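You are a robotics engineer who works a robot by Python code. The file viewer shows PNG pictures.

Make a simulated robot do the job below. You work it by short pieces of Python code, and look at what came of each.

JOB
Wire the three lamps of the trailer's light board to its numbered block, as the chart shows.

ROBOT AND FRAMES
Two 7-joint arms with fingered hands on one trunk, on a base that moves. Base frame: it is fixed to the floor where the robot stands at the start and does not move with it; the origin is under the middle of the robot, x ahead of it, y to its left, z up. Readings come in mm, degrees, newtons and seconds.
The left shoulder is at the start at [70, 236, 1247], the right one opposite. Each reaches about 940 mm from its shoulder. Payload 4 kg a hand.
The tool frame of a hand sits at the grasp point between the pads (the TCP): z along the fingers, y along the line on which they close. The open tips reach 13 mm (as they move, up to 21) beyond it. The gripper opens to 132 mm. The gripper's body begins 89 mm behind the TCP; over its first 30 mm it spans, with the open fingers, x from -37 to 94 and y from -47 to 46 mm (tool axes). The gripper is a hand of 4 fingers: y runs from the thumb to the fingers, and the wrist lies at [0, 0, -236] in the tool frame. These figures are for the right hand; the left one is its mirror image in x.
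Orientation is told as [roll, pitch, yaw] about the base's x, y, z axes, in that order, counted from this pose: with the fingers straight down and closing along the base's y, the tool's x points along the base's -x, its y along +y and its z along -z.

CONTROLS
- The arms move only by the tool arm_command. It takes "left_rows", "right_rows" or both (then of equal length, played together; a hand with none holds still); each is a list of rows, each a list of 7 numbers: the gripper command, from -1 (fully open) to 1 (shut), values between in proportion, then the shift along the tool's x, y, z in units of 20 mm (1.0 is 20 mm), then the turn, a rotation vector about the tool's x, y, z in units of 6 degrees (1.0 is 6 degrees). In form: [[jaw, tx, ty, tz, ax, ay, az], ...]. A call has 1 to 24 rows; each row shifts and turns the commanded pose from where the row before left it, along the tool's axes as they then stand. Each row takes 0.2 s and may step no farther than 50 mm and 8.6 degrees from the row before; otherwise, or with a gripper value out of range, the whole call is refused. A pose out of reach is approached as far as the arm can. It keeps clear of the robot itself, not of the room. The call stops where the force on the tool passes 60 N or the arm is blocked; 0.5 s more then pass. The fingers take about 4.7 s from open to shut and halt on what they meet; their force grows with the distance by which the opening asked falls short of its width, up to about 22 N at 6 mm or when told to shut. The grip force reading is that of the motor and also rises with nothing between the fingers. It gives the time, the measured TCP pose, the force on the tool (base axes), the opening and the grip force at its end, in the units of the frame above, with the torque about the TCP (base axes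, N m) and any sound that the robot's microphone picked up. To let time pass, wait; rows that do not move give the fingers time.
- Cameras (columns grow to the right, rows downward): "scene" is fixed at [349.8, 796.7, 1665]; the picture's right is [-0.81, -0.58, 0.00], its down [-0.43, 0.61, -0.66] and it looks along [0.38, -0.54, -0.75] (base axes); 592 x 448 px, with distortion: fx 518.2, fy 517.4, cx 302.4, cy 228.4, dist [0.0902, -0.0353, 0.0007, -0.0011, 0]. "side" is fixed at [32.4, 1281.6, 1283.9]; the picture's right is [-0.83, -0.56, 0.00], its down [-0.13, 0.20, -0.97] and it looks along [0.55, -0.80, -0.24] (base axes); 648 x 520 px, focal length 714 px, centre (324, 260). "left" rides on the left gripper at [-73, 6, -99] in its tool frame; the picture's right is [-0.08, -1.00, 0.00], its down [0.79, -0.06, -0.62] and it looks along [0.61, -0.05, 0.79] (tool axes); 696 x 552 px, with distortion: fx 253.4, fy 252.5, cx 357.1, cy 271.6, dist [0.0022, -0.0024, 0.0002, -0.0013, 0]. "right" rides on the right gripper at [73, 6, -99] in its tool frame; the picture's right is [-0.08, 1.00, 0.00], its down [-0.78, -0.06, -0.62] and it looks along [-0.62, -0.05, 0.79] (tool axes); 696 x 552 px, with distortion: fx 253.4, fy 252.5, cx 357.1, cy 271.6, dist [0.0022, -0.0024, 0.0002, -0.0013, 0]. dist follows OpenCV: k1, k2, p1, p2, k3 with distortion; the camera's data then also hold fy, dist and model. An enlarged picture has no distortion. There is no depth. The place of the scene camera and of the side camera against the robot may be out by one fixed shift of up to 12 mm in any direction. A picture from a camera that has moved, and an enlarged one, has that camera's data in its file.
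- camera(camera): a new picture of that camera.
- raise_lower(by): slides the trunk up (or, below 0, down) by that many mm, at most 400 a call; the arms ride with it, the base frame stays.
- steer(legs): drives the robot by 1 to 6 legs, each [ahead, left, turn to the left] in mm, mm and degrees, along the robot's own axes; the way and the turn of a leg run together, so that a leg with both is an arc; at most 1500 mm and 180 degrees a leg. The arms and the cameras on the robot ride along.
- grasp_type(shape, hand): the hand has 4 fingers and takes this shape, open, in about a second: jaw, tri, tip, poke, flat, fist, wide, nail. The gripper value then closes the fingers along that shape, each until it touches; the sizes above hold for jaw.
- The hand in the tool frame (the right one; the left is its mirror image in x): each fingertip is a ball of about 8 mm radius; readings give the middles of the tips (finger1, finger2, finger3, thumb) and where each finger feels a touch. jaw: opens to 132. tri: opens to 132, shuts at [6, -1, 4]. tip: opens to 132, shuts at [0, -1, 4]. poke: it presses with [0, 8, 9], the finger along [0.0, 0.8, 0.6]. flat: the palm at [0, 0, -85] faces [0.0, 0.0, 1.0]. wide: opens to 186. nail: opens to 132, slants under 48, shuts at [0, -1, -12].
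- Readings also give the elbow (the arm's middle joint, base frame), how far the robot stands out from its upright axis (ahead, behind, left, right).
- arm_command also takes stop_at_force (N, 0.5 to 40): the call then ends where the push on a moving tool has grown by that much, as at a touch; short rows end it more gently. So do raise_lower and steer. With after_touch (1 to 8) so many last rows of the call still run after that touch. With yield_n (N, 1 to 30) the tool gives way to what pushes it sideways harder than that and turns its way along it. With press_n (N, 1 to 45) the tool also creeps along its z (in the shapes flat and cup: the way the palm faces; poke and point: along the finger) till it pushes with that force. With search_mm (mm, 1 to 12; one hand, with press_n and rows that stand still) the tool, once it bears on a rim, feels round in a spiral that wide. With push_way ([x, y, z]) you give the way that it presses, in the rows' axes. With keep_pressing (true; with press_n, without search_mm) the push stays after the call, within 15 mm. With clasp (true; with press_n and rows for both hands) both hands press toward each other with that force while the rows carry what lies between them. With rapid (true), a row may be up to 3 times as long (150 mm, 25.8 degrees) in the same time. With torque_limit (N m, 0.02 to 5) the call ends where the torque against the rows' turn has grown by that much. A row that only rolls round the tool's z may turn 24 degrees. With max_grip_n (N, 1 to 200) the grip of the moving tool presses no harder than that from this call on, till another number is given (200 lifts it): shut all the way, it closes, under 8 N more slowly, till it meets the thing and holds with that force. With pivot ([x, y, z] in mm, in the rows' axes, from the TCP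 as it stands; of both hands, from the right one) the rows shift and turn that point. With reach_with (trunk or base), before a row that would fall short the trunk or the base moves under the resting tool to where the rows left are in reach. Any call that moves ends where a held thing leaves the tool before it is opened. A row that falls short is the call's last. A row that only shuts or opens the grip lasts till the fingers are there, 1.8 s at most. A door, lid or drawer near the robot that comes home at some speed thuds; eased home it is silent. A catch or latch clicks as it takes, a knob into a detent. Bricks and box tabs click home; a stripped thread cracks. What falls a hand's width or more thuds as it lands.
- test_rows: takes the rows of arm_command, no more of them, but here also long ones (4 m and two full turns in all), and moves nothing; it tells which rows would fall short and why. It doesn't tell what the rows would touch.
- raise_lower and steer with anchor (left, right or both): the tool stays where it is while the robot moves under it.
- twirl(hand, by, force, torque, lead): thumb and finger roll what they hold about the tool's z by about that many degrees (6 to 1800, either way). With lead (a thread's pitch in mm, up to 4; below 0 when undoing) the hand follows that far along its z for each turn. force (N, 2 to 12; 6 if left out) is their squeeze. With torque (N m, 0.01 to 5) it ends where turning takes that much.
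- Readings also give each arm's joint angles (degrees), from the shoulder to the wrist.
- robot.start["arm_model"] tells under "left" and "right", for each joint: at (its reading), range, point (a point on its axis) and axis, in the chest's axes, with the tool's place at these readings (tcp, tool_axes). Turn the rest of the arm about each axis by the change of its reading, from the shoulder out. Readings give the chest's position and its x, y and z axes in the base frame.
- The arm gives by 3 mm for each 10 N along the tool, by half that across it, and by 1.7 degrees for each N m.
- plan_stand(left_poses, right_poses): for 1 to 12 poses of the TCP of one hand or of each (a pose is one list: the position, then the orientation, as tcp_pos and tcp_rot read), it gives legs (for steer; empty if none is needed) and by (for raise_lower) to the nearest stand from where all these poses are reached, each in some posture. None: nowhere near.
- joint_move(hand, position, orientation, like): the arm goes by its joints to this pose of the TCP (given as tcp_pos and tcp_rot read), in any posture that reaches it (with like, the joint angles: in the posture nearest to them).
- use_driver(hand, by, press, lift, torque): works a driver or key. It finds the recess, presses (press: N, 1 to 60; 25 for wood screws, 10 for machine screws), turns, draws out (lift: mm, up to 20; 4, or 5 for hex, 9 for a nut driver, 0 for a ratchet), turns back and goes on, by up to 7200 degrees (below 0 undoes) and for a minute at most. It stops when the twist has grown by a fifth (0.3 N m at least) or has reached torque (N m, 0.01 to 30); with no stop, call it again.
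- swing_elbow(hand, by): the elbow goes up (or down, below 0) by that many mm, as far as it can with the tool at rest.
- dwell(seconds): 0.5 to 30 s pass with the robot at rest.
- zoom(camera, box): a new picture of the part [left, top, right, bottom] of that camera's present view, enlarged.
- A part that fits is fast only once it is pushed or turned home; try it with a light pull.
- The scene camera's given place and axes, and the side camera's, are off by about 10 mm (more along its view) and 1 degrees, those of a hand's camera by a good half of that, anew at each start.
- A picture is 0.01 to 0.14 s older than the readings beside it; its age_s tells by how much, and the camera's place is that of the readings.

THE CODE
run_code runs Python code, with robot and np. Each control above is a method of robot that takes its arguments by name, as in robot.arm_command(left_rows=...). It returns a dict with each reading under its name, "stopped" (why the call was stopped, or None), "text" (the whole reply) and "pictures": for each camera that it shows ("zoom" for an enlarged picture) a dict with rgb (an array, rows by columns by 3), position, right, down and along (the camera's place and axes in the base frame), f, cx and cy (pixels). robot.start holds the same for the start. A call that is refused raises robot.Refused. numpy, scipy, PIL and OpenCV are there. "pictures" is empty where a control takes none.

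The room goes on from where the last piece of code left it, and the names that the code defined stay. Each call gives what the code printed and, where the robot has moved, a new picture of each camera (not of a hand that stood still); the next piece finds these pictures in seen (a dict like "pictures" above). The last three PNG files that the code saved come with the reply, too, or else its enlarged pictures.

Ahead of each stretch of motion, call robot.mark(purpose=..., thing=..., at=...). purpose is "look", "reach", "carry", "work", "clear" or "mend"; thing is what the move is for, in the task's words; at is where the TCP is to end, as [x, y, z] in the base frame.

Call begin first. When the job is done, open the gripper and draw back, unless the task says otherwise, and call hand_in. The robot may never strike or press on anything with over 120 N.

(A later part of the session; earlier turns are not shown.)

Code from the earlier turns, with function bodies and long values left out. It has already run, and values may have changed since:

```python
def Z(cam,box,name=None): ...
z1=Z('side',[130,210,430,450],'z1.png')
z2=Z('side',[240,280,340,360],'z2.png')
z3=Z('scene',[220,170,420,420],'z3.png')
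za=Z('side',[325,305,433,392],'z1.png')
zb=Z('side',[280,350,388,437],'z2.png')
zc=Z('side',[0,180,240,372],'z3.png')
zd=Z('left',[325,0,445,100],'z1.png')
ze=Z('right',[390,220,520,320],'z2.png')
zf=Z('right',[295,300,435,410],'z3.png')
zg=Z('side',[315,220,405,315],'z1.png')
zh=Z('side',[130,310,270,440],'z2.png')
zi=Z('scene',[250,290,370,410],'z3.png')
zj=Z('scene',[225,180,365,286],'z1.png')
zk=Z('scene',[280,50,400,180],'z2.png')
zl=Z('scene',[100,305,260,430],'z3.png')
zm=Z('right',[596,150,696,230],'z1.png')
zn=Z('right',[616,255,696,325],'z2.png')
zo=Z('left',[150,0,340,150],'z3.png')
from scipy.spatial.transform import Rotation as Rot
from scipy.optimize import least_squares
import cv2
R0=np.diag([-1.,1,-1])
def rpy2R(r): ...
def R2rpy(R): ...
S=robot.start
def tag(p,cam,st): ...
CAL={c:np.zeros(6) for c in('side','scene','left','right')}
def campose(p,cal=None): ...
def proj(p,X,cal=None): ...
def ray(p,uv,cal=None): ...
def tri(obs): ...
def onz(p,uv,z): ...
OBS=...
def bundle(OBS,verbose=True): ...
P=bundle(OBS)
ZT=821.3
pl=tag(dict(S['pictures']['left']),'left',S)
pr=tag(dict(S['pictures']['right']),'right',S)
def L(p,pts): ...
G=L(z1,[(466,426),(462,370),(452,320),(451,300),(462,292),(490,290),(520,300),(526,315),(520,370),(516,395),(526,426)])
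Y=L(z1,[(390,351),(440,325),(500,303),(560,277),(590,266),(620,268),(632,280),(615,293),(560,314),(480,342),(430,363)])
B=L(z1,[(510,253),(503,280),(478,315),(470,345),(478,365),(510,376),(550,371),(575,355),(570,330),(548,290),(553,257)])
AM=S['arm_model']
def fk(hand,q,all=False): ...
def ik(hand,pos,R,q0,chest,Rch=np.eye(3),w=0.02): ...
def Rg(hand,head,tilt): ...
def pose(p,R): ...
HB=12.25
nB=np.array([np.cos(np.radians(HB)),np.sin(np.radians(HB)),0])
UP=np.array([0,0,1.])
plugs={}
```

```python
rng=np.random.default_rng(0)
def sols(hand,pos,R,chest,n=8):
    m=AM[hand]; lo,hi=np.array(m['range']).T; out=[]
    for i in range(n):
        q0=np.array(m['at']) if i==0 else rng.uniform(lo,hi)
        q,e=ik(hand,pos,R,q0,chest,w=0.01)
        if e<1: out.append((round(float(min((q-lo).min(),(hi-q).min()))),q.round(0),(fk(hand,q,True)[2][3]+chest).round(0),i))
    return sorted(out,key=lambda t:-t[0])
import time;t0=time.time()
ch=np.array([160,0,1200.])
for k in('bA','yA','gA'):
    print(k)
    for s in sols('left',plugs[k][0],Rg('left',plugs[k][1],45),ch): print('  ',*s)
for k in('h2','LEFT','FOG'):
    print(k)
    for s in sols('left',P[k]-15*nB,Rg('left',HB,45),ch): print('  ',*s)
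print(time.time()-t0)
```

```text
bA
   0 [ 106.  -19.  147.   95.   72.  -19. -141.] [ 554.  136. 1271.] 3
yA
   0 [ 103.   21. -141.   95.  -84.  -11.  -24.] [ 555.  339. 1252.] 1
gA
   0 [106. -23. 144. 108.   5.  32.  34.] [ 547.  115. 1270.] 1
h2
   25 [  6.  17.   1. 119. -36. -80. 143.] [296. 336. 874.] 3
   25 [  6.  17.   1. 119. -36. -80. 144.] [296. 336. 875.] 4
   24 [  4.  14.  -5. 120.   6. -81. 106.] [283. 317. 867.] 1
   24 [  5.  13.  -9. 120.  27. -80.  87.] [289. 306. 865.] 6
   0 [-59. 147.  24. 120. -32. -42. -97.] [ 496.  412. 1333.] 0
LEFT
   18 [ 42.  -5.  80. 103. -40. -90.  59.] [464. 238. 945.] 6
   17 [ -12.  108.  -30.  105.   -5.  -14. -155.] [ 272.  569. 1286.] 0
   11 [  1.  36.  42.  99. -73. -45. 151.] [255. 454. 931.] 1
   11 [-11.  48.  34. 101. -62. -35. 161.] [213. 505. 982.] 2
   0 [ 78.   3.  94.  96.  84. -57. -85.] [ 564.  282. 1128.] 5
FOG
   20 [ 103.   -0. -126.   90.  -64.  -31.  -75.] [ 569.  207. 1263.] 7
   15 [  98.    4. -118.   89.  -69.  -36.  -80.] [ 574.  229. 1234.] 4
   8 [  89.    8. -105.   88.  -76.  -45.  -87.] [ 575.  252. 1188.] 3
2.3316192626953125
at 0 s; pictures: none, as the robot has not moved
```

```python
MM={}
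for h in AM:
    m=AM[h]; ax=np.array(m['axis']); ax/=np.linalg.norm(ax,axis=1)[:,None]
    K=np.array([[[0,-a[2],a[1]],[a[2],0,-a[0]],[-a[1],a[0],0]] for a in ax])
    MM[h]=dict(at=np.array(m['at']),p=np.array(m['point']),ax=ax,K=K,K2=K@K,tcp=np.array(m['tcp']),R=np.array(m['tool_axes']).T,lo=np.array(m['range'])[:,0],hi=np.array(m['range'])[:,1])
def fkb(h,Q):
    m=MM[h]; N=len(Q); R=np.tile(np.eye(3),(N,1,1)); t=np.zeros((N,3)); pts=[];axs=[]
    A=np.radians(Q-m['at'])
    for i in range(7):
        pts.append(R@m['p'][i]+t); axs.append(R@m['ax'][i])
        Ri=np.eye(3)+np.sin(A[:,i])[:,None,None]*m['K'][i]+(1-np.cos(A[:,i]))[:,None,None]*m['K2'][i]
        R=R@Ri; t=pts[-1]-R@m['p'][i]
    return R@m['tcp']+t,R@m['R'],np.stack(pts,1),np.stack(axs,1)
def ikb(h,pc,Rc,Q,it=60):
    m=MM[h]; Q=Q.copy()
    for _ in range(it):
        T,R,pts,axs=fkb(h,Q)
        e=np.concatenate([pc-T,300*Rot.from_matrix(Rc@R.transpose(0,2,1)).as_rotvec()],1)
        J=np.concatenate([np.cross(axs,T[:,None]-pts),300*axs],2).transpose(0,2,1)
        for k in range(2):
            dq=(J.transpose(0,2,1)@np.linalg.solve(J@J.transpose(0,2,1)+100*np.eye(6),e[...,None]))[...,0]
            blk=((Q<=m['lo'])&(dq<0))|((Q>=m['hi'])&(dq>0)); J=J*(~blk)[:,None,:]
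        dq=np.degrees(dq); dq/=np.maximum(1,np.abs(dq).max(1)/25)[:,None]
        Q=np.clip(Q+dq,m['lo'],m['hi'])
    return Q,np.linalg.norm(e,axis=1),pts
def survey(h,pos,R,ch,N=300):
    m=MM[h];Q,e,pts=ikb(h,pos-ch,R,rng.uniform(m['lo'],m['hi'],(N,7)))
    ok=e<.5;Q=Q[ok];el=pts[ok,3]+ch; mg=np.minimum(Q-m['lo'],m['hi']-Q).min(1)
    keep=[]
    for i in np.argsort(-mg):
        if el[i,2]>950 and all(np.abs(Q[i]-Q[j]).max()>45 for j in keep): keep.append(i)
    for i in keep[:6]: print('   ',round(mg[i]),Q[i].round(0),el[i].round(0))
for h,ch in(('left',np.array([180,0,1246.])),('right',np.array([180,250,1246.]))):
  print(h)
  for k in('bA','yA','gA'):
    print(k); survey(h,plugs[k][0],Rg(h,plugs[k][1],40),ch)
  for k in('h2','LEFT','FOG','RIGHT'):
    print(k); survey(h,P[k]-15*nB,Rg(h,HB,40),ch)
```

```text
left
bA
    26 [ 41.  41. -50.  97. -58. -14. 144.] [ 443.  444. 1050.]
    13 [ 72.  48. -98. 100. -33.  -3. 159.] [ 490.  470. 1165.]
    0 [ 103.  -22.  147.   95.   67.  -20. -139.] [ 572.  117. 1293.]
    0 [  18.  -23.   10.   97.   57. -105.  -36.] [377. 105. 950.]
yA
    5 [ 100.   24. -142.   97.  -78.  -13.  -24.] [ 572.  356. 1280.]
    1 [  17.   35.  -31.  104.    1. -114. -166.] [358. 423. 975.]
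gA
    3 [102. -20. 144. 109.   8.  23.  36.] [ 576.  130. 1294.]
    2 [ 101.   40. -145.  101.  -82.    1.    0.] [ 525.  441. 1278.]
h2
    28 [  72.   59.  -92.  116.  -55.  -51. -126.] [ 442.  516. 1182.]
    17 [  31.   51.  -39.  115.  -67.  -62. -145.] [ 388.  492. 1059.]
    8 [ 107.   46. -139.  117.  -40.  -43. -109.] [ 498.  470. 1299.]
    1 [ -64.  146.   25.  118.  -31.  -40. -100.] [ 524.  419. 1350.]
LEFT
    26 [ -35.  118.  -24.  103.    6.  -12. -146.] [ 356.  548. 1353.]
    23 [ 101.   16.  124.   98.   60.  -34. -102.] [ 572.  352. 1293.]
    22 [ 35.  -1.  60.  99.  54. -89. -14.] [461. 254. 972.]
    19 [ 36.  -4.  78. 101. -36. -89.  57.] [457. 241. 968.]
    16 [ -9.  43.  35.  97. -65. -38. 156.] [ 235.  486. 1006.]
    8 [  11.   97.  -46.  102.  -17.  -14. -164.] [ 264.  582. 1269.]
FOG
    26 [ 38.   9. -64.  91.  52. -89. 112.] [470. 260. 980.]
    22 [ 36.  13. -56.  95.   6. -89. 150.] [463. 285. 978.]
    21 [  98.    1. -125.   89.  -63.  -31.  -78.] [ 594.  216. 1277.]
    20 [  40.    9.  -46.   89.  -63.  -88. -152.] [489. 265. 998.]
    2 [ 23. -20. -33.  84.  82. -58.  50.] [397. 102. 961.]
    0 [  66.   11.  -79.   84.  -84.  -63. -104.] [ 567.  273. 1114.]
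RIGHT
    8 [  57.  -15.  -65.   52.  -34.  -78. -163.] [ 530.  117. 1081.]
    8 [ 50. -15. -63.  56.   2. -82. 162.] [ 508.  117. 1047.]
    0 [  76.  -23.  -93.   37.  -64.  -47. -117.] [ 545.   71. 1170.]
right
bA
    7 [  98.   -8. -139.   82.  -77.   -3.  -27.] [ 588.   80. 1270.]
yA
    27 [ 53.  16. -69.  87. -57. -18. 145.] [ 526.  -56. 1049.]
    3 [ 101.    1. -143.   93.    3.    2. -169.] [ 593.   23. 1287.]
    1 [ 28.  -5. -23.  81. -83. -49. 121.] [437.  54. 957.]
    1 [  84.   15. -115.   92.  -24.   -1.  171.] [ 586.  -49. 1198.]
gA
    24 [ 69.   1. -93.  80. -56.   9. 132.] [ 570.   35. 1118.]
    4 [  98.  -11. -137.   86.   -2.   24.  168.] [ 584.   99. 1270.]
h2
    29 [  94.    6. -118.  100.  -54.  -40. -102.] [ 595.    1. 1256.]
    18 [ 28.  10. -49. 104. -24. -82. 154.] [427. -27. 951.]
    17 [  44.   12.  -57.   99.  -67.  -74. -155.] [ 497.  -36. 1009.]
LEFT
FOG
    22 [  90.   51. -116.  107.  -31.  -32. -150.] [ 486. -240. 1232.]
    14 [ 19.  22.  -6. 103. -65. -61. 158.] [ 382. -115.  951.]
    6 [  56.   53.  -70.  106.  -46.  -39. -166.] [ 444. -248. 1125.]
RIGHT
    21 [ 25.  42.  -6.  85. -62. -36. 151.] [ 383. -218. 1023.]
    21 [ 32.  -2.  47.  85. -60. -79.  92.] [449.   2. 963.]
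    14 [ 95.  -9. 121.  85.  59. -32. -89.] [ 594.   41. 1261.]
    11 [ 34. -12.  49.  91. -16. -84.  46.] [456.  61. 971.]
    9 [ 102.   60. -135.   91.  -17.   -7. -163.] [ 439. -277. 1265.]
    9 [ 38. -14.  45.  89.  35. -83.   1.] [477.  75. 992.]
at 0 s; pictures: none, as the robot has not moved
```

```python
robot.mark(purpose='reach',thing='blue lead plug',at=[745,82,834])
r=robot.grasp_type(shape='tip',hand='left'); print(r['text'])
ST=r
a=Z('side',[340,90,490,240],'z1.png')
```

```text
clock: 0.9
left_tcp_pos: [433.8, 469.1, 1140.9]
left_tcp_rot: [-0.1, 0.0, -0.1]
left_force: [0.4, -0.4, 0.5]
left_torque: [0.01, 0.01, 0.02]
left_opening: 132.0
left_finger_force: 0.1
left_shape: tip
left_fingertips: [[-22.4, 99.4, -9.4], [0.2, 74.0, 4.6], [22.6, 98.7, -8.9], [0.6, -75.9, 3.3]]
left_joint angles: [-6.2, 145.4, -5.2, 108.4, -53.3, 46.5, -144.7]
left_elbow: [134.1, 432.3, 1523.8]
right_tcp_pos: [409.1, -43.2, 1171.8]
right_tcp_rot: [-0.2, 0.1, 0.0]
right_force: [-0.2, 0.6, 0.2]
right_torque: [0.01, -0.01, -0.02]
right_opening: 131.9
right_finger_force: 0.1
right_shape: jaw
right_fingertips: [[22.9, 73.1, 5.0], [0.1, 74.7, 5.6], [-22.7, 73.6, 5.1], [0.3, -74.8, 3.5]]
right_joint angles: [132.5, 20.0, -95.3, 111.7, -83.7, 40.5, 92.1]
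right_elbow: [321.2, -326.0, 1470.8]
trunk travel left (down, up): [-726.0, 214.0]
robot x, y, heading: [-4.3, 0.8, 0.0]
stands out: [535.0, 288.0, 580.0, 383.0]
chest position: [2.8, 1.1, 1246.4]
chest axes: [[1.0, 0.0, -0.0028], [0.0, 1.0, -0.0012], [0.0028, 0.0012, 1.0]]
at 1 s; pictures: scene, side, z1.png
```

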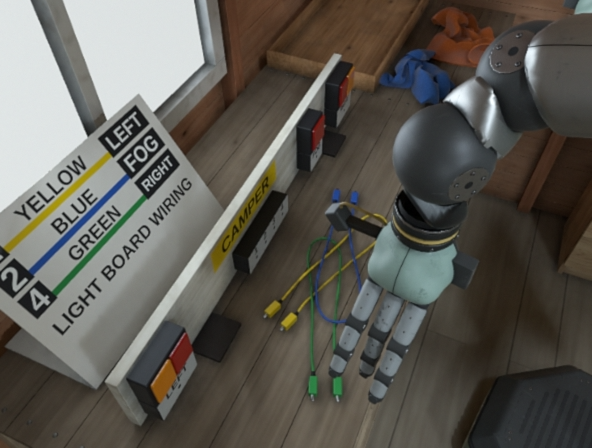

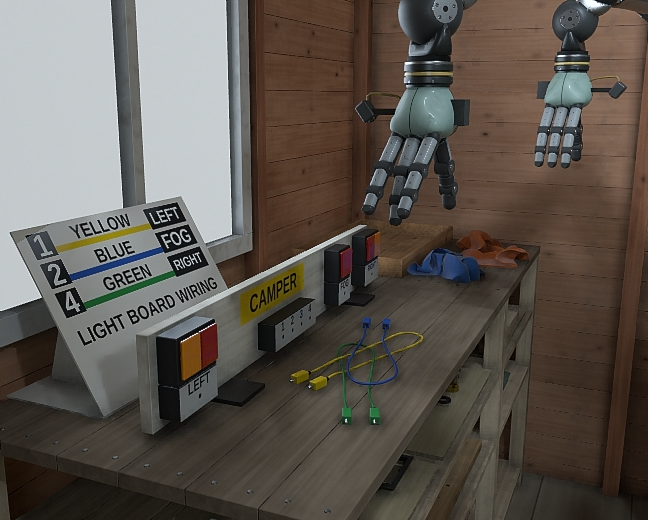

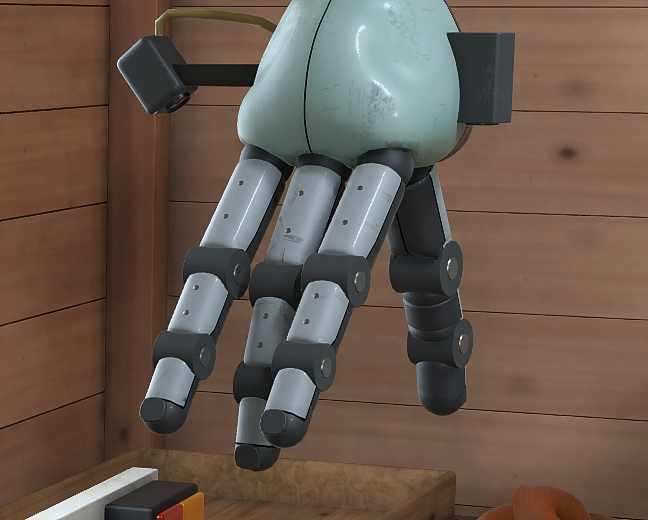

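```python
def Rs(side,head,tilt,roll=0):
    # side=+1: spare fingers to the left of the plug's heading
    h=np.radians(head);t=np.radians(tilt)
    f=np.array([np.cos(h),np.sin(h),0]);l=np.cross(UP,f)
    z=f*np.sin(t)-UP*np.cos(t); y=l*side
    return Rot.from_rotvec(f*np.radians(roll)*side).as_matrix()@np.array([np.cross(y,z),y,z]).T
def best(h,pos,R,ch,yaw=0,N=60):
    Rz=Rot.from_euler('z',yaw,degrees=True).as_matrix()
    m=MM[h];Q,e,pts=ikb(h,Rz.T@(pos-ch),Rz.T@R,np.clip(m['at']+rng.normal(0,35,(N,7)),m['lo'],m['hi']),it=30)
    ok=(e<.5)&(pts[:,3,2]+ch[2]>960)
    if not ok.any(): return -1
    return round(np.minimum(Q-m['lo'],m['hi']-Q).min(1)[ok].max())
for h,side,chs in(('right',1,[(0,0,0),(150,100,0),(180,200,0),(180,200,12),(170,280,12),(170,300,20)]),('left',1,[(0,0,0),(150,100,0),(180,200,0),(180,200,12)])):
  for c in chs:
    ch=np.array([c[0],c[1],1220.])
    print(h,c,{k:best(h,plugs[k][0],Rs(side,plugs[k][1],30),ch,c[2]) for k in('bA','bB','yA','gA','gB')},{k:best(h,P[k]-22*nB,Rs(side,HB,30),ch,c[2]) for k in('LEFT','h1','h2','h4','FOG','RIGHT')})
print('lamp top',tri([(zh,(228,115)),(zl,(175,292))]),'board top',tri([(zh,(115,103)),(zl,(72,290))]),'lens',tri([(zh,(249,130)),(zl,(197,291))]))
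```

```text
right (0, 0, 0) {'bA': -1, 'bB': -1, 'yA': -1, 'gA': -1, 'gB': -1} {'LEFT': -1, 'h1': -1, 'h2': -1, 'h4': -1, 'FOG': 7, 'RIGHT': 22}
right (150, 100, 0) {'bA': 2, 'bB': 5, 'yA': 6, 'gA': -1, 'gB': -1} {'LEFT': -1, 'h1': 1, 'h2': 9, 'h4': 20, 'FOG': 33, 'RIGHT': 36}
right (180, 200, 0) {'bA': 12, 'bB': 12, 'yA': 27, 'gA': 11, 'gB': 16} {'LEFT': -1, 'h1': 17, 'h2': 22, 'h4': 29, 'FOG': 32, 'RIGHT': 38}
right (180, 200, 12) {'bA': 10, 'bB': 7, 'yA': 41, 'gA': 26, 'gB': 30} {'LEFT': -1, 'h1': 25, 'h2': 25, 'h4': 26, 'FOG': 30, 'RIGHT': 38}
right (170, 280, 12) {'bA': 9, 'bB': 9, 'yA': 40, 'gA': 38, 'gB': 35} {'LEFT': 0, 'h1': 24, 'h2': 24, 'h4': 27, 'FOG': 33, 'RIGHT': 39}
right (170, 300, 20) {'bA': 8, 'bB': 6, 'yA': 33, 'gA': 34, 'gB': 27} {'LEFT': 11, 'h1': 22, 'h2': 23, 'h4': 21, 'FOG': 29, 'RIGHT': 48}
left (0, 0, 0) {'bA': 1, 'bB': 1, 'yA': 6, 'gA': 0, 'gB': 4} {'LEFT': 15, 'h1': 33, 'h2': 21, 'h4': 29, 'FOG': 2, 'RIGHT': -1}
left (150, 100, 0) {'bA': 8, 'bB': 6, 'yA': 5, 'gA': 7, 'gB': 7} {'LEFT': 29, 'h1': 5, 'h2': 13, 'h4': 10, 'FOG': 11, 'RIGHT': -1}
left (180, 200, 0) {'bA': 12, 'bB': 15, 'yA': 2, 'gA': 8, 'gB': 8} {'LEFT': 22, 'h1': 11, 'h2': 11, 'h4': 7, 'FOG': 0, 'RIGHT': -1}
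left (180, 200, 12) {'bA': 15, 'bB': 4, 'yA': 7, 'gA': 10, 'gB': 7} {'LEFT': 9, 'h1': 10, 'h2': 17, 'h4': 14, 'FOG': -1, 'RIGHT': -1}
lamp top [698.89 651.98 966.84] board top [728.74 674.05 971.32] lens [695.64 645.8  960.47]
at 1 s; pictures: none, as the robot has not moved
```

```python
def rows_from(p0,Rz0,poses,gs):
    rows=[];p=np.array(p0,float);R=Rz0
    for (pn,Rn),g in zip(poses,gs):
        d=R.T@(np.array(pn)-p); rv=np.degrees(Rot.from_matrix(R.T@Rn).as_rotvec())
        rows.append([float(g)]+[float(v) for v in d/20]+[float(v) for v in rv/6]); p=np.array(pn);R=Rn
    return rows
print('floor things',onz(pl,(135,215),0),onz(pl,(25,110),0),onz(pl,(612,178),0))
seq=[('bB','FOG'),('bA','h2'),('yA','h1'),('gA','h4'),('gB','RIGHT'),('yB','LEFT')]
def test_stand(x,y,yaw,dz):
    Rz=Rot.from_euler('z',yaw,degrees=True).as_matrix(); b=np.array([x,y,dz]); b0=np.array([-4.3,.8,0])
    ps=[]
    for k,h in seq:
        c,hd=plugs[k]
        ps+=[(c+UP*70,Rs(1,hd,30)),(c+UP*4,Rs(1,hd,30)),(P[h]-60*nB+UP*30,Rs(1,HB,30)),(P[h]-18*nB+UP*4,Rs(1,HB,30))]
    ps=[(Rz.T@(p-b)+b0,Rz.T@R) for p,R in ps]
    rows=rows_from(ST['right_tcp_pos'],rpy2R(ST['right_tcp_rot']),ps,[0]*24)
    return robot.test_rows(right_rows=rows)
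for st in[(150,330,20,0),(150,330,20,-80),(140,380,12,-80),(130,400,20,-80)]:
    print(st,test_stand(*st)['text'])
```

```text
floor things [-175.32 1618.76    0.  ] [ 287.27 1860.72    0.  ] [ 206.51 -782.15    0.  ]
Traceback (most recent call last):
  File "code14", line 20, in <module>
    print(st,test_stand(*st)['text'])
             ~~~~~~~~~~^^^^^
  File "code14", line 18, in test_stand
    return robot.test_rows(right_rows=rows)
           ~~~~~~~~~~~~~~~^^^^^^^^^^^^^^^^^
Refused: row 23 goes too far
at 1 s; pictures: scene, side
```

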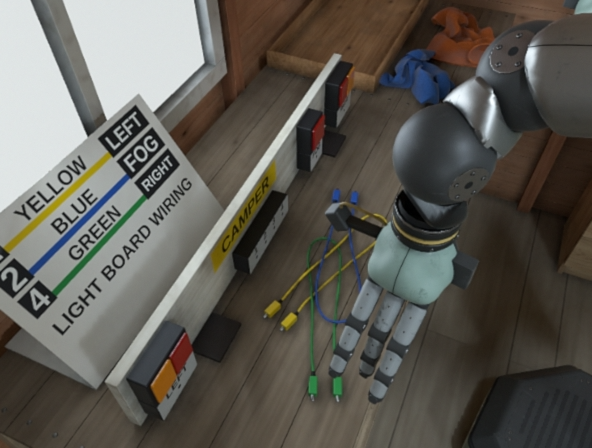

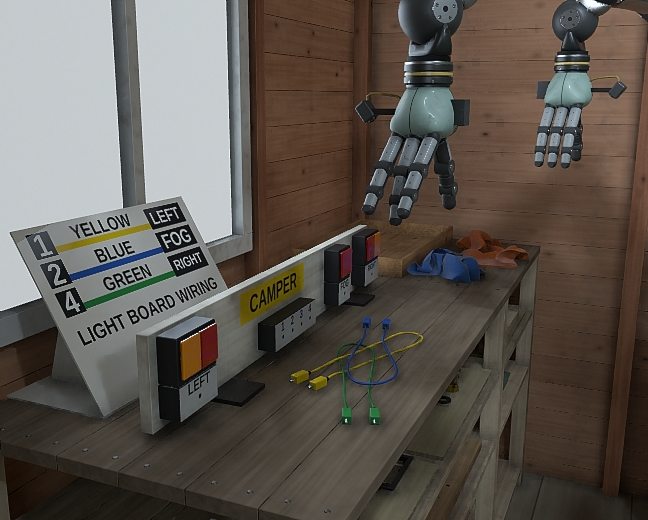

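```python
def test_stand(x,y,yaw,dz,sq,hand='right'):
    Rz=Rot.from_euler('z',yaw,degrees=True).as_matrix(); b=np.array([x,y,dz]); b0=np.array([-4.3,.8,0])
    ps=[]
    for k,h in sq:
        c,hd=plugs[k]
        ps+=[(c+UP*70,Rs(1,hd,30)),(c+UP*4,Rs(1,hd,30)),(P[h]-60*nB+UP*30,Rs(1,HB,30)),(P[h]-18*nB+UP*4,Rs(1,HB,30))]
    ps=[(Rz.T@(p-b)+b0,Rz.T@R) for p,R in ps]
    rows=rows_from(ST[hand+'_tcp_pos'],rpy2R(ST[hand+'_tcp_rot']),ps,[0]*24)
    return robot.test_rows(**{hand+'_rows':rows})
for st in[(150,330,20,0),(150,330,20,-80),(140,380,12,-80),(160,250,10,-60)]:
  for sq in(seq[:2],seq[2:4],seq[4:]):
    print(st,sq,test_stand(*st,sq)['text'])
print(test_stand(160,250,10,-60,seq[5:],'left')['text'])
```

```text
(150, 330, 20, 0) [('bB', 'FOG'), ('bA', 'h2')] every row is in reach
right fingertips at the last pose, as now bent (base frame): [[544.0, -165.0, 855.0], [564.0, -167.0, 867.0], [584.0, -170.0, 878.0], [543.0, -315.0, 867.0]]
(150, 330, 20, 0) [('yA', 'h1'), ('gA', 'h4')] every row is in reach
right fingertips at the last pose, as now bent (base frame): [[533.0, -244.0, 855.0], [553.0, -247.0, 866.0], [573.0, -250.0, 878.0], [532.0, -394.0, 867.0]]
(150, 330, 20, 0) [('gB', 'RIGHT'), ('yB', 'LEFT')] every row is in reach
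right fingertips at the last pose, as now bent (base frame): [[587.0, 146.0, 856.0], [607.0, 144.0, 868.0], [626.0, 141.0, 879.0], [586.0, -4.0, 868.0]]
(150, 330, 20, -80) [('bB', 'FOG'), ('bA', 'h2')] every row is in reach
right fingertips at the last pose, as now bent (base frame): [[544.0, -165.0, 935.0], [564.0, -168.0, 947.0], [584.0, -170.0, 958.0], [543.0, -315.0, 947.0]]
(150, 330, 20, -80) [('yA', 'h1'), ('gA', 'h4')] every row is in reach
right fingertips at the last pose, as now bent (base frame): [[533.0, -244.0, 935.0], [553.0, -247.0, 946.0], [573.0, -250.0, 958.0], [532.0, -395.0, 947.0]]
(150, 330, 20, -80) [('gB', 'RIGHT'), ('yB', 'LEFT')] every row is in reach
right fingertips at the last pose, as now bent (base frame): [[587.0, 146.0, 936.0], [607.0, 143.0, 948.0], [626.0, 141.0, 959.0], [586.0, -4.0, 948.0]]
(140, 380, 12, -80) [('bB', 'FOG'), ('bA', 'h2')] every row is in reach
right fingertips at the last pose, as now bent (base frame): [[561.0, -138.0, 935.0], [581.0, -138.0, 947.0], [601.0, -138.0, 958.0], [581.0, -287.0, 947.0]]
(140, 380, 12, -80) [('yA', 'h1'), ('gA', 'h4')] every row is in reach
right fingertips at the last pose, as now bent (base frame): [[561.0, -218.0, 935.0], [581.0, -218.0, 947.0], [601.0, -218.0, 958.0], [581.0, -367.0, 947.0]]
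(140, 380, 12, -80) [('gB', 'RIGHT'), ('yB', 'LEFT')] every row is in reach
right fingertips at the last pose, as now bent (base frame): [[560.0, 176.0, 936.0], [580.0, 176.0, 948.0], [600.0, 176.0, 959.0], [580.0, 27.0, 948.0]]
(160, 250, 10, -60) [('bB', 'FOG'), ('bA', 'h2')] every row is in reach
right fingertips at the last pose, as now bent (base frame): [[569.0, 14.0, 916.0], [589.0, 14.0, 927.0], [609.0, 15.0, 939.0], [594.0, -135.0, 928.0]]
(160, 250, 10, -60) [('yA', 'h1'), ('gA', 'h4')] every row is in reach
right fingertips at the last pose, as now bent (base frame): [[572.0, -67.0, 916.0], [592.0, -66.0, 927.0], [611.0, -65.0, 939.0], [597.0, -215.0, 928.0]]
(160, 250, 10, -60) [('gB', 'RIGHT'), ('yB', 'LEFT')] right hand would fall short: row 7, 8 (row 7: joint 2, 5 at its end (1 is at the shoulder); short by 15.0 mm and 6.0 degrees; no clear posture reaches the last pose from here; it does with the base 71.0 mm ahead and 71.0 to the left; it does with the tool turned by [9.0, 11.0, 5.0] degrees about the base axes; with reach_with the robot looks for a place from which the rows are in reach)
right fingertips at the last pose, as now bent (base frame): [[557.0, 327.0, 917.0], [577.0, 328.0, 928.0], [597.0, 329.0, 940.0], [582.0, 179.0, 929.0]]
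left hand would fall short: row 1, 2, 3 (row 1: joint 2, 5 at its end (1 is at the shoulder); short by 191.0 mm and 33.0 degrees; another posture of the arm reaches the last pose; with reach_with the robot looks for a place from which the rows are in reach)
left fingertips at the last pose, as now bent (base frame): [[590.0, 353.0, 952.0], [578.0, 328.0, 928.0], [550.0, 352.0, 929.0], [583.0, 178.0, 929.0]]
at 1 s; pictures: scene, side
```

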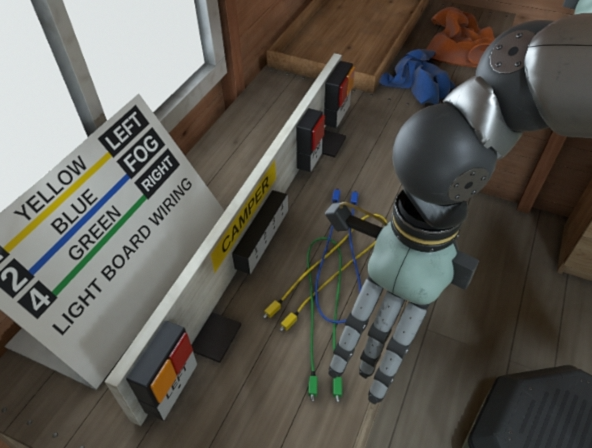

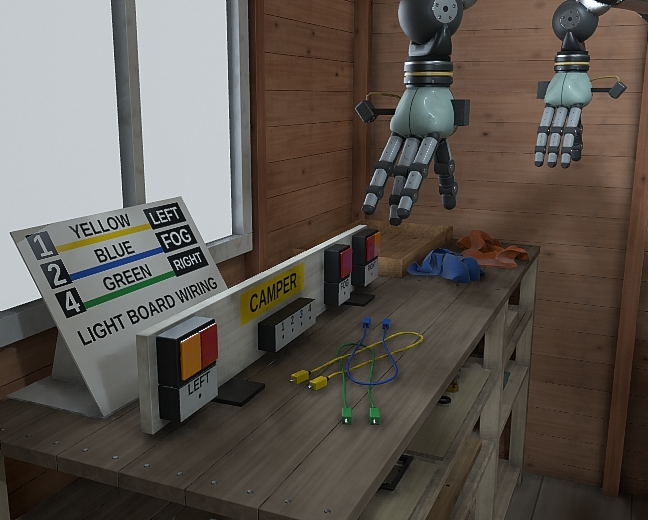

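```python
ok=all('every row' in test_stand(140,350,20,0,sq)['text'] for sq in(seq[:2],seq[2:4],seq[4:]))
print(ok)
def show(r,h='right'):
    print('t',r['clock'],'stop',r['stopped'],'pos',r[h+'_tcp_pos'],'rot',r[h+'_tcp_rot'],'F',r[h+'_force'],'open',r[h+'_opening'],'grip',r[h+'_finger_force'])
    for l in r['text'].split('\n'):
        if not l.startswith(('left_','clock','trunk','robot x','stands','chest','right_tcp','right_force:','right_opening','right_finger_force','right_shape','right_elbow')): print('   ',l)
if ok:
    th=np.radians(20); d=Rot.from_euler('z',-th/2).as_matrix()@np.array([144.3,349.2,0])/np.sinc(th/2/np.pi)
    robot.mark(purpose='reach',thing='blue lead plug',at=[706,72,834])
    r=robot.steer(legs=[[float(d[0]),float(d[1]),20.]]); print(r['text'])
    ST=robot.grasp_type(shape='tip',hand='right'); show(ST)
```

```text
True
clock: 3.9
left_tcp_pos: [392.8, 938.0, 1141.4]
left_tcp_rot: [-0.2, 0.0, 20.1]
left_force: [-0.7, 0.8, -0.8]
left_torque: [0.01, 0.0, 0.02]
left_opening: 132.0
left_finger_force: 0.1
left_shape: tip
left_fingertips: [[-23.6, 101.3, -11.3], [0.2, 74.0, 4.6], [23.0, 100.6, -11.0], [-0.2, -76.0, 3.9]]
left_joint angles: [-6.3, 145.4, -5.2, 108.4, -53.3, 46.6, -144.7]
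left_elbow: [119.1, 799.6, 1526.8]
right_tcp_pos: [542.8, 448.4, 1171.3]
right_tcp_rot: [-0.2, 0.1, 20.0]
right_force: [-0.2, 0.1, 0.3]
right_torque: [0.0, 0.0, 0.04]
right_opening: 131.9
right_finger_force: 0.2
right_shape: jaw
right_fingertips: [[22.9, 73.1, 5.0], [0.1, 74.7, 5.6], [-22.7, 73.6, 5.1], [0.3, -74.8, 3.5]]
right_joint angles: [132.5, 20.0, -95.3, 111.7, -83.7, 40.5, 92.1]
right_elbow: [557.4, 151.0, 1469.6]
trunk travel left (down, up): [-726.0, 214.0]
robot x, y, heading: [144.5, 352.9, 20.0]
stands out: [536.0, 288.0, 583.0, 383.0]
chest position: [149.0, 350.3, 1247.5]
chest axes: [[0.9393, 0.3432, -0.003], [-0.3432, 0.9393, -0.0017], [0.0023, 0.0026, 1.0]]
t 4.8 stop None pos [542.6, 447.1, 1172.6] rot [-0.1, 0.0, 20.0] F [0.6, 0.1, 1.1] open 132.0 grip 0.1
    right_torque: [-0.03, 0.0, 0.02]
    right_fingertips: [[22.6, 101.5, -10.6], [0.1, 74.7, 5.6], [-23.6, 101.2, -10.9], [-0.2, -76.5, 4.2]]
    right_joint angles: [132.5, 20.0, -95.3, 111.7, -83.7, 40.5, 92.1]
at 5 s; pictures: scene, right, left, side
```

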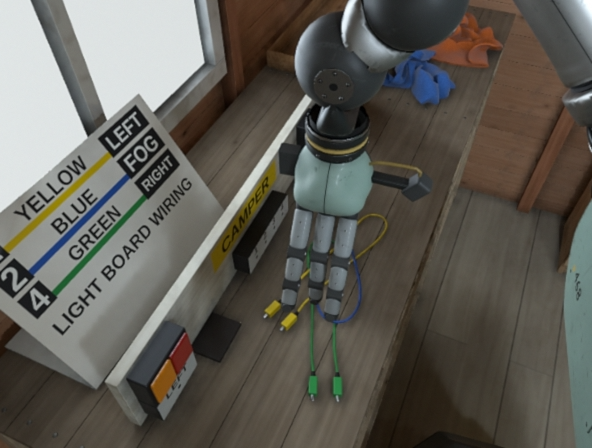

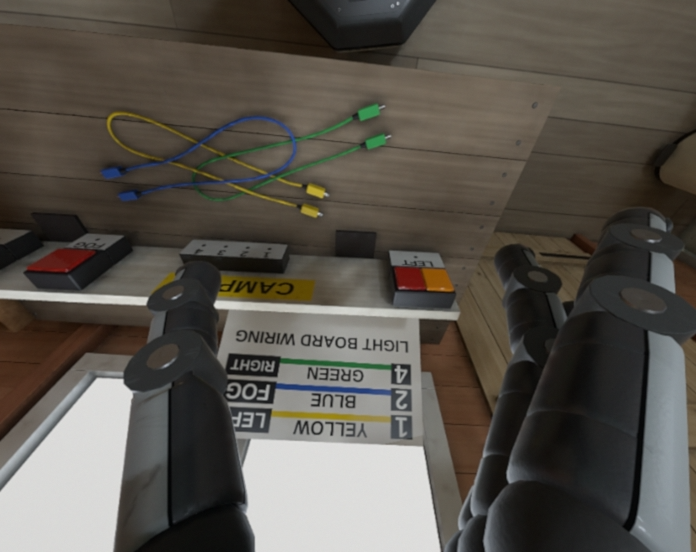

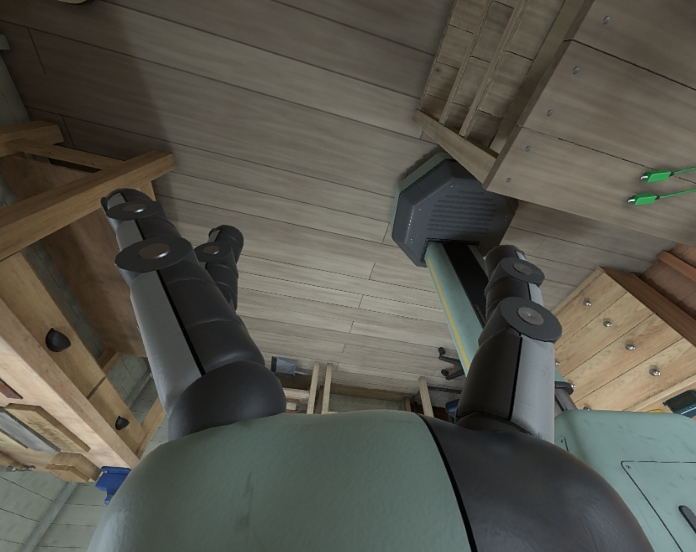

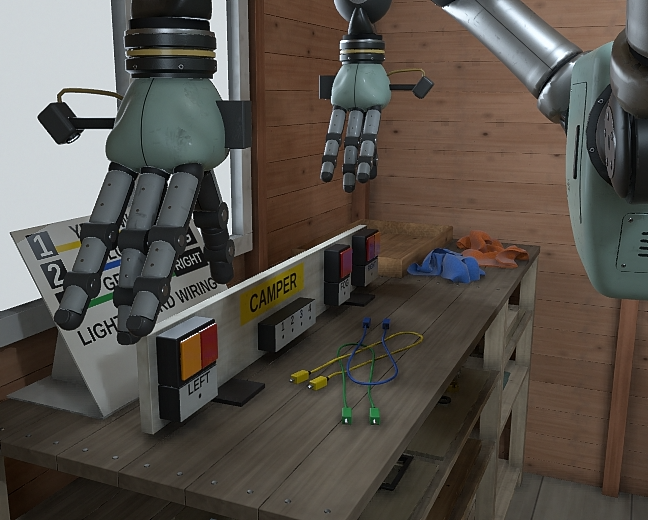

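```python
def snap(cam):
    r=robot.camera(camera=cam); return tag(r['pictures'][cam],cam,ST)
def zat(cam,X,w=116,name=None,full=None):
    p=full or snap(cam); u,v=proj(p,X); H,W=p['rgb'].shape[:2]; h=w*H/W
    u=np.clip(u,w/2,W-w/2); v=np.clip(v,h/2,H-h/2)
    return tag(Z(cam,[int(round(x)) for x in(u-w/2,v-h/2,u+w/2,v+h/2)],name),cam,ST)
from scipy import ndimage as ndi
def findhole(p,X,rad=9):
    uv=proj(p,X); o,Rc=campose(p); s=p['f']/((X-o)@Rc[:,2]); R=int(rad*s)
    g=p['rgb'].astype(float).mean(2); H,W=g.shape
    x0,y0=max(int(uv[0])-R,0),max(int(uv[1])-R,0); w=g[y0:int(uv[1])+R,x0:int(uv[0])+R]
    if w.size<100: return None
    w=ndi.gaussian_filter(w,.7); th=(np.percentile(w,75)+np.percentile(w,1))/2
    lab,n=ndi.label(w<th); bestc=None
    for i in range(1,n+1):
        yy,xx=np.nonzero(lab==i)
        if len(xx)<3*s*s or xx.min()==0 or yy.min()==0 or xx.max()==w.shape[1]-1 or yy.max()==w.shape[0]-1: continue
        c=np.array([xx.mean()+x0,yy.mean()+y0]); ev=np.linalg.eigvalsh(np.cov(xx,yy))
        if len(xx)/(4*np.pi*np.sqrt(ev.prod()))<.9: continue
        if bestc is None or np.linalg.norm(c-uv)<np.linalg.norm(bestc[0]-uv): bestc=(c,(c-uv)/s,4*np.sqrt(ev)/s)
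    return bestc
f1=snap('right')
a1=zat('right',(P['h2']+P['h3'])/2,125,'z1.png',f1)
a2=zat('right',P['LEFT'],116,None,f1)
a3=zat('right',P['FOG'],116,None,f1)
for k,z in[('h1',a1),('h2',a1),('h3',a1),('h4',a1),('LEFT',a2),('FOG',a3)]:
    h=findhole(z,P[k]); print(k,h)
    if h: OBS[k].append((z,h[0]))
a4=tag(Z('right',[270,95,420,225],'z2.png'),'right',ST)
a5=tag(Z('right',[75,150,191,242],'z3.png'),'right',ST)
for k in('gAt','gBt','gAb','gBb','yAt','yBt','yAb','yBb'): print(k,proj(a4,P[k]))
for k in('bAb','bBb'): print(k,proj(a5,P[k]))
```

```text
h1 (array([526.73, 295.55]), array([-0.18,  3.55]), array([3.44, 6.8 ]))
h2 (array([408.12, 288.99]), array([-0.08,  3.69]), array([3.37, 7.02]))
h3 (array([288.54, 282.39]), array([-0.03,  3.69]), array([3.26, 7.07]))
h4 (array([168.49, 275.65]), array([0.36, 3.67]), array([3.14, 7.4 ]))
LEFT (array([344.82, 286.34]), array([-0.16,  3.81]), array([3.45, 6.6 ]))
FOG (array([352.35, 289.76]), array([0.32, 3.7 ]), array([2.78, 8.7 ]))
gAt [540.23 161.89]
gBt [515.49  36.22]
gAb [409.98 205.4 ]
gBb [378.49  85.38]
yAt [252.16 498.21]
yBt [279.43 414.97]
yAb [141.51 455.9 ]
yBb [163.69 369.96]
bAb [399.89 244.06]
bBb [305.41 104.85]
at 5 s; pictures: z1.png, z2.png, z3.png
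```

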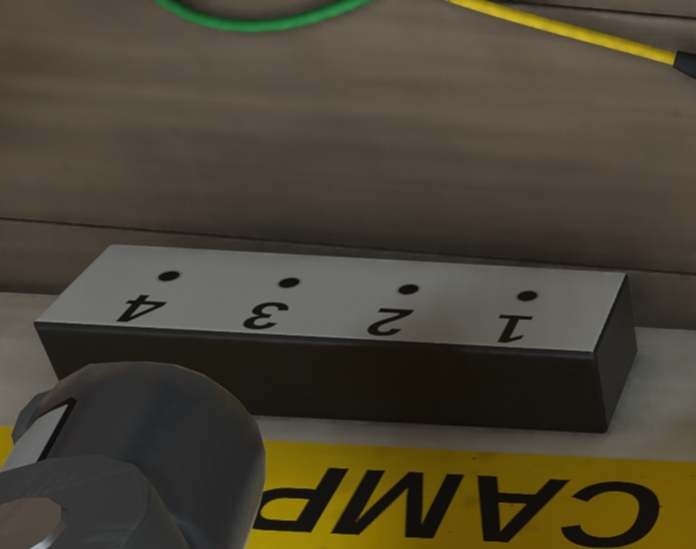

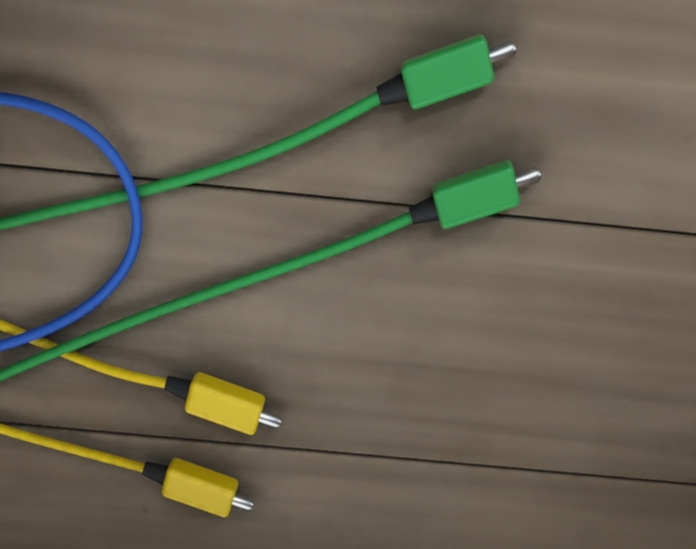

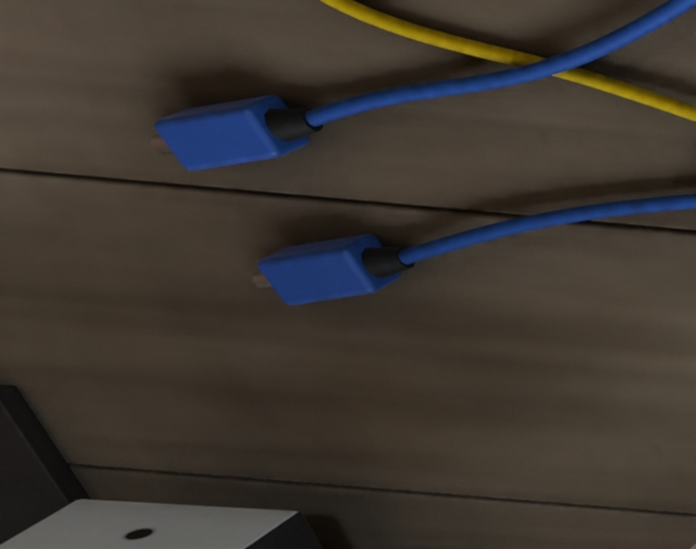

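```python
for k,uv in dict(gAt=(541,174),gBt=(517,48),gAb=(412,216),gBb=(379,97),yAt=(253,507),yBt=(282,424),yAb=(144,467),yBb=(166,383)).items(): OBS[k].append((a4,uv))
OBS['bAb'].append((a5,(404,258)));OBS['bBb']=OBS['bBb'][:2]+[(a5,(311,119))]
OBS['bAt'].append((a5,(253,281)));OBS['bBt'].append((a5,(152,146)))
for k,uv in dict(Bll=(626,273),Bul=(594,352),Bur=(35,322),Blr=(111,245)).items(): OBS[k].append((a1,uv))
P=bundle(OBS)
a=Z('side',[295,110,403,197],'z1.png'); a6=tag(a,'side',ST)
Rt=rpy2R(ST['right_tcp_rot']);pt=np.array(ST['right_tcp_pos'])
print([proj(a6,pt+Rt@np.array(t)) for t in ST['right_fingertips']])
```

```text
{'side': array([-9.22,  1.69, -3.59,  0.78,  0.39, -0.03]), 'scene': array([ 5.4 ,  0.97, 18.82, -0.68,  0.52,  0.97]), 'left': array([ -4.49,   2.34, -12.68,   0.06,  -0.66,  -0.02]), 'right': array([-0.92, -2.86,  4.01, -0.09, -0.23, -0.07])}
h1 [767.65 336.28 867.68] [0.3, 0.9, 1.0]
h2 [775.74 297.14 867.69] [0.5, 0.7, 0.7]
h3 [783.98 257.94 867.69] [0.3, 0.6, 0.7]
h4 [792.12 218.78 867.7 ] [0.9, 0.4, 0.2, 0.5]
FOG [831.16  33.13 867.73] [0.4, 0.6, 1.0, 0.6]
RIGHT [ 869.34 -147.76  867.76] [0.6, 0.4, 0.2]
LEFT [710.63 605.97 867.81] [1.2, 0.9, 1.0, 1.1]
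gAt [533.77 495.17 830.55] [0.4, 2.0, 0.9, 1.2, 0.5]
gBt [499.99 473.83 830.4 ] [0.2, 0.6, 0.5, 0.3, 0.8]
gAb [560.58 453.5  828.8 ] [0.2, 0.7, 1.4, 1.0]
gBb [526.57 432.2  828.96] [0.7, 1.5, 0.8, 0.4]
bAt [755.95  59.7  830.  ] [1.8, 0.6, 1.0]
bBt [719.13  43.99 830.3 ] [0.8, 1.1, 1.0]
bAb [736.08 104.81 830.19] [1.2, 0.7, 0.9]
bBb [699.35  88.83 829.74] [0.4, 0.6, 0.5]
yAt [692.15 418.19 830.  ] [0.7, 1.1, 0.1]
yBt [651.87 422.75 829.78] [0.9, 2.0, 0.7]
yAb [685.52 369.09 830.53] [1.8, 1.1, 1.5]
yBb [646.48 373.23 830.09] [2.2, 0.8, 2.4]
Fll [825.51  66.26 848.8 ] [0.3, 0.4, 0.2]
Flr [838.63   0.26 848.97] [0.6, 0.5, 0.8]
Ful [825.25  66.41 897.42] [0.5, 1.4, 0.5]
Rll [859.9  -99.64 849.12] [1.2, 0.6, 1.1]
Rlr [ 880.15 -195.57  848.4 ] [0.3, 0.4, 0.3]
Llr [721.41 558.57 848.9 ] [0.2, 0.3, 0.3]
Lll [701.49 654.43 849.29] [0.9, 1.1]
Lur [721.56 558.54 896.89] [0.7, 0.5]
Lul [701.09 654.04 897.67] [0.3, 0.4]
Bll [762.47 364.78 848.45] [0.5, 0.8, 0.3]
Bul [761.84 365.14 897.25] [0.3, 1.0, 0.4]
Bur [798.89 190.87 896.78] [0.2, 0.4, 0.1]
Blr [798.65 190.9  849.13] [0.7, 1.5, 0.8, 0.5]
ftLt [702.36 526.61 830.18] [0.8, 2.6, 1.1]
ftLb [702.2  526.91 823.62] [0.8, 1.0, 0.1]
ftRb [820.1  -31.11 823.6 ] [0.3, 0.7, 0.2]
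ftRt2 [ 836.24 -108.66  829.88] [0.4, 0.5, 0.8]
[array([420.02, 413.91]), array([338.83, 472.56]), array([201.87, 405.7 ]), array([463.85, 390.31])]
at 5 s; pictures: z1.png
```

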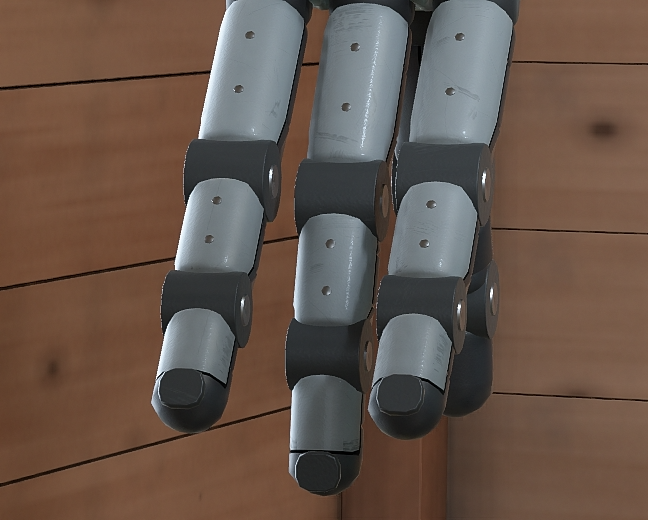

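```python
from math import comb
def cur(): return np.array(ST['right_tcp_pos']),rpy2R(ST['right_tcp_rot'])
def G(op): return float(np.clip(1-op/66,-1,1))
GC=[-1.]
def htr(R):
    y=R[:,1]; roll=np.degrees(np.arcsin(y[2])); head=np.degrees(np.arctan2(-y[0],y[1]))
    f=np.array([np.cos(np.radians(head)),np.sin(np.radians(head)),0])
    return np.array([head,np.degrees(np.arcsin(R[:,2]@f)),roll])
def path(ctrl,o1,n=None,turn=(0,1),step=38,astep=7.5):
    p0,Ra=cur(); C=np.array([p0]+list(ctrl)); m=len(C)-1; o0=htr(Ra); o1=np.array(o1,float)
    u=np.linspace(0,1,401)
    X=sum(comb(m,i)*(u**i*(1-u)**(m-i))[:,None]*C[i] for i in range(m+1))
    w=np.clip((u-turn[0])/(turn[1]-turn[0]),0,1); w=.5*w+.5*w*w*(3-2*w)
    O=o0+w[:,None]*(o1-o0)
    c=np.maximum(np.linalg.norm(np.diff(X,axis=0),axis=1)/step,np.linalg.norm(np.diff(O,axis=0),axis=1)/astep)
    c=np.concatenate([[0],np.cumsum(c)])
    n=n or int(min(24,max(2,np.ceil(c[-1]+2.2))))
    v=np.minimum(1,np.minimum((np.arange(n)+1)/2.6,(n-np.arange(n))/3.6)); s=np.cumsum(v)/v.sum()*c[-1]
    return [(np.array([np.interp(t,c,X[:,j]) for j in range(3)]),Rs(1,*[np.interp(t,c,O[:,j]) for j in range(3)])) for t in s]
def run(ps,g=None,test=False,**kw):
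    global ST
    if g is None: g=GC[0]
    gs=g if np.ndim(g) else [g]*len(ps)
    rows=rows_from(*cur(),ps,gs)
    if test:
        t=robot.test_rows(right_rows=rows)['text']
        if 'every row' not in t: print(t); raise RuntimeError('reach')
    ST=robot.arm_command(right_rows=rows,**kw); GC[0]=gs[-1]; show(ST)
    print('    miss',cur()[0]-ps[-1][0],'htr',htr(cur()[1]))
    return ST
for k in plugs:
    d=P[k+'t']-P[k+'b']; plugs[k]=((P[k+'t']+P[k+'b'])/2,np.degrees(np.arctan2(d[1],d[0])))
def fv(h): return np.array([np.cos(np.radians(h)),np.sin(np.radians(h)),0])
PIN=np.array([0,-1,4.5])
c,h=plugs['bB']; R=Rs(1,h,30)
tgt=c-3*fv(h)+UP*2-R@PIN
robot.mark(purpose='reach',thing='blue lead plug',at=list(map(float,tgt)))
run(path([tgt+UP*190-fv(h)*30,tgt+UP*35],(h,30,0),n=20,turn=(0,.9)),G(28),test=True)
f2=snap('right'); b1=zat('right',c,200,'z1.png',f2)
```

```text
t 9.8 stop None pos [709.4, 71.4, 868.9] rot [-0.2, -30.0, -65.9] F [-0.3, 0.0, -0.2] open 27.4 grip 0.0
    right_torque: [0.0, 0.03, 0.02]
    right_fingertips: [[22.8, 102.8, -12.0], [-0.4, 22.0, 4.8], [-22.8, 103.1, -11.4], [-0.6, -24.3, 4.3]]
    right_joint angles: [113.2, 48.0, -143.2, 115.7, -77.4, -16.3, 150.1]
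    right joints allow a turn about the tool's z of: [20.0, -320.0]
    miss [ 1.37 -0.22 -2.02] htr [-66.    30.    -0.17]
at 10 s; pictures: scene, right, side, z1.png
```

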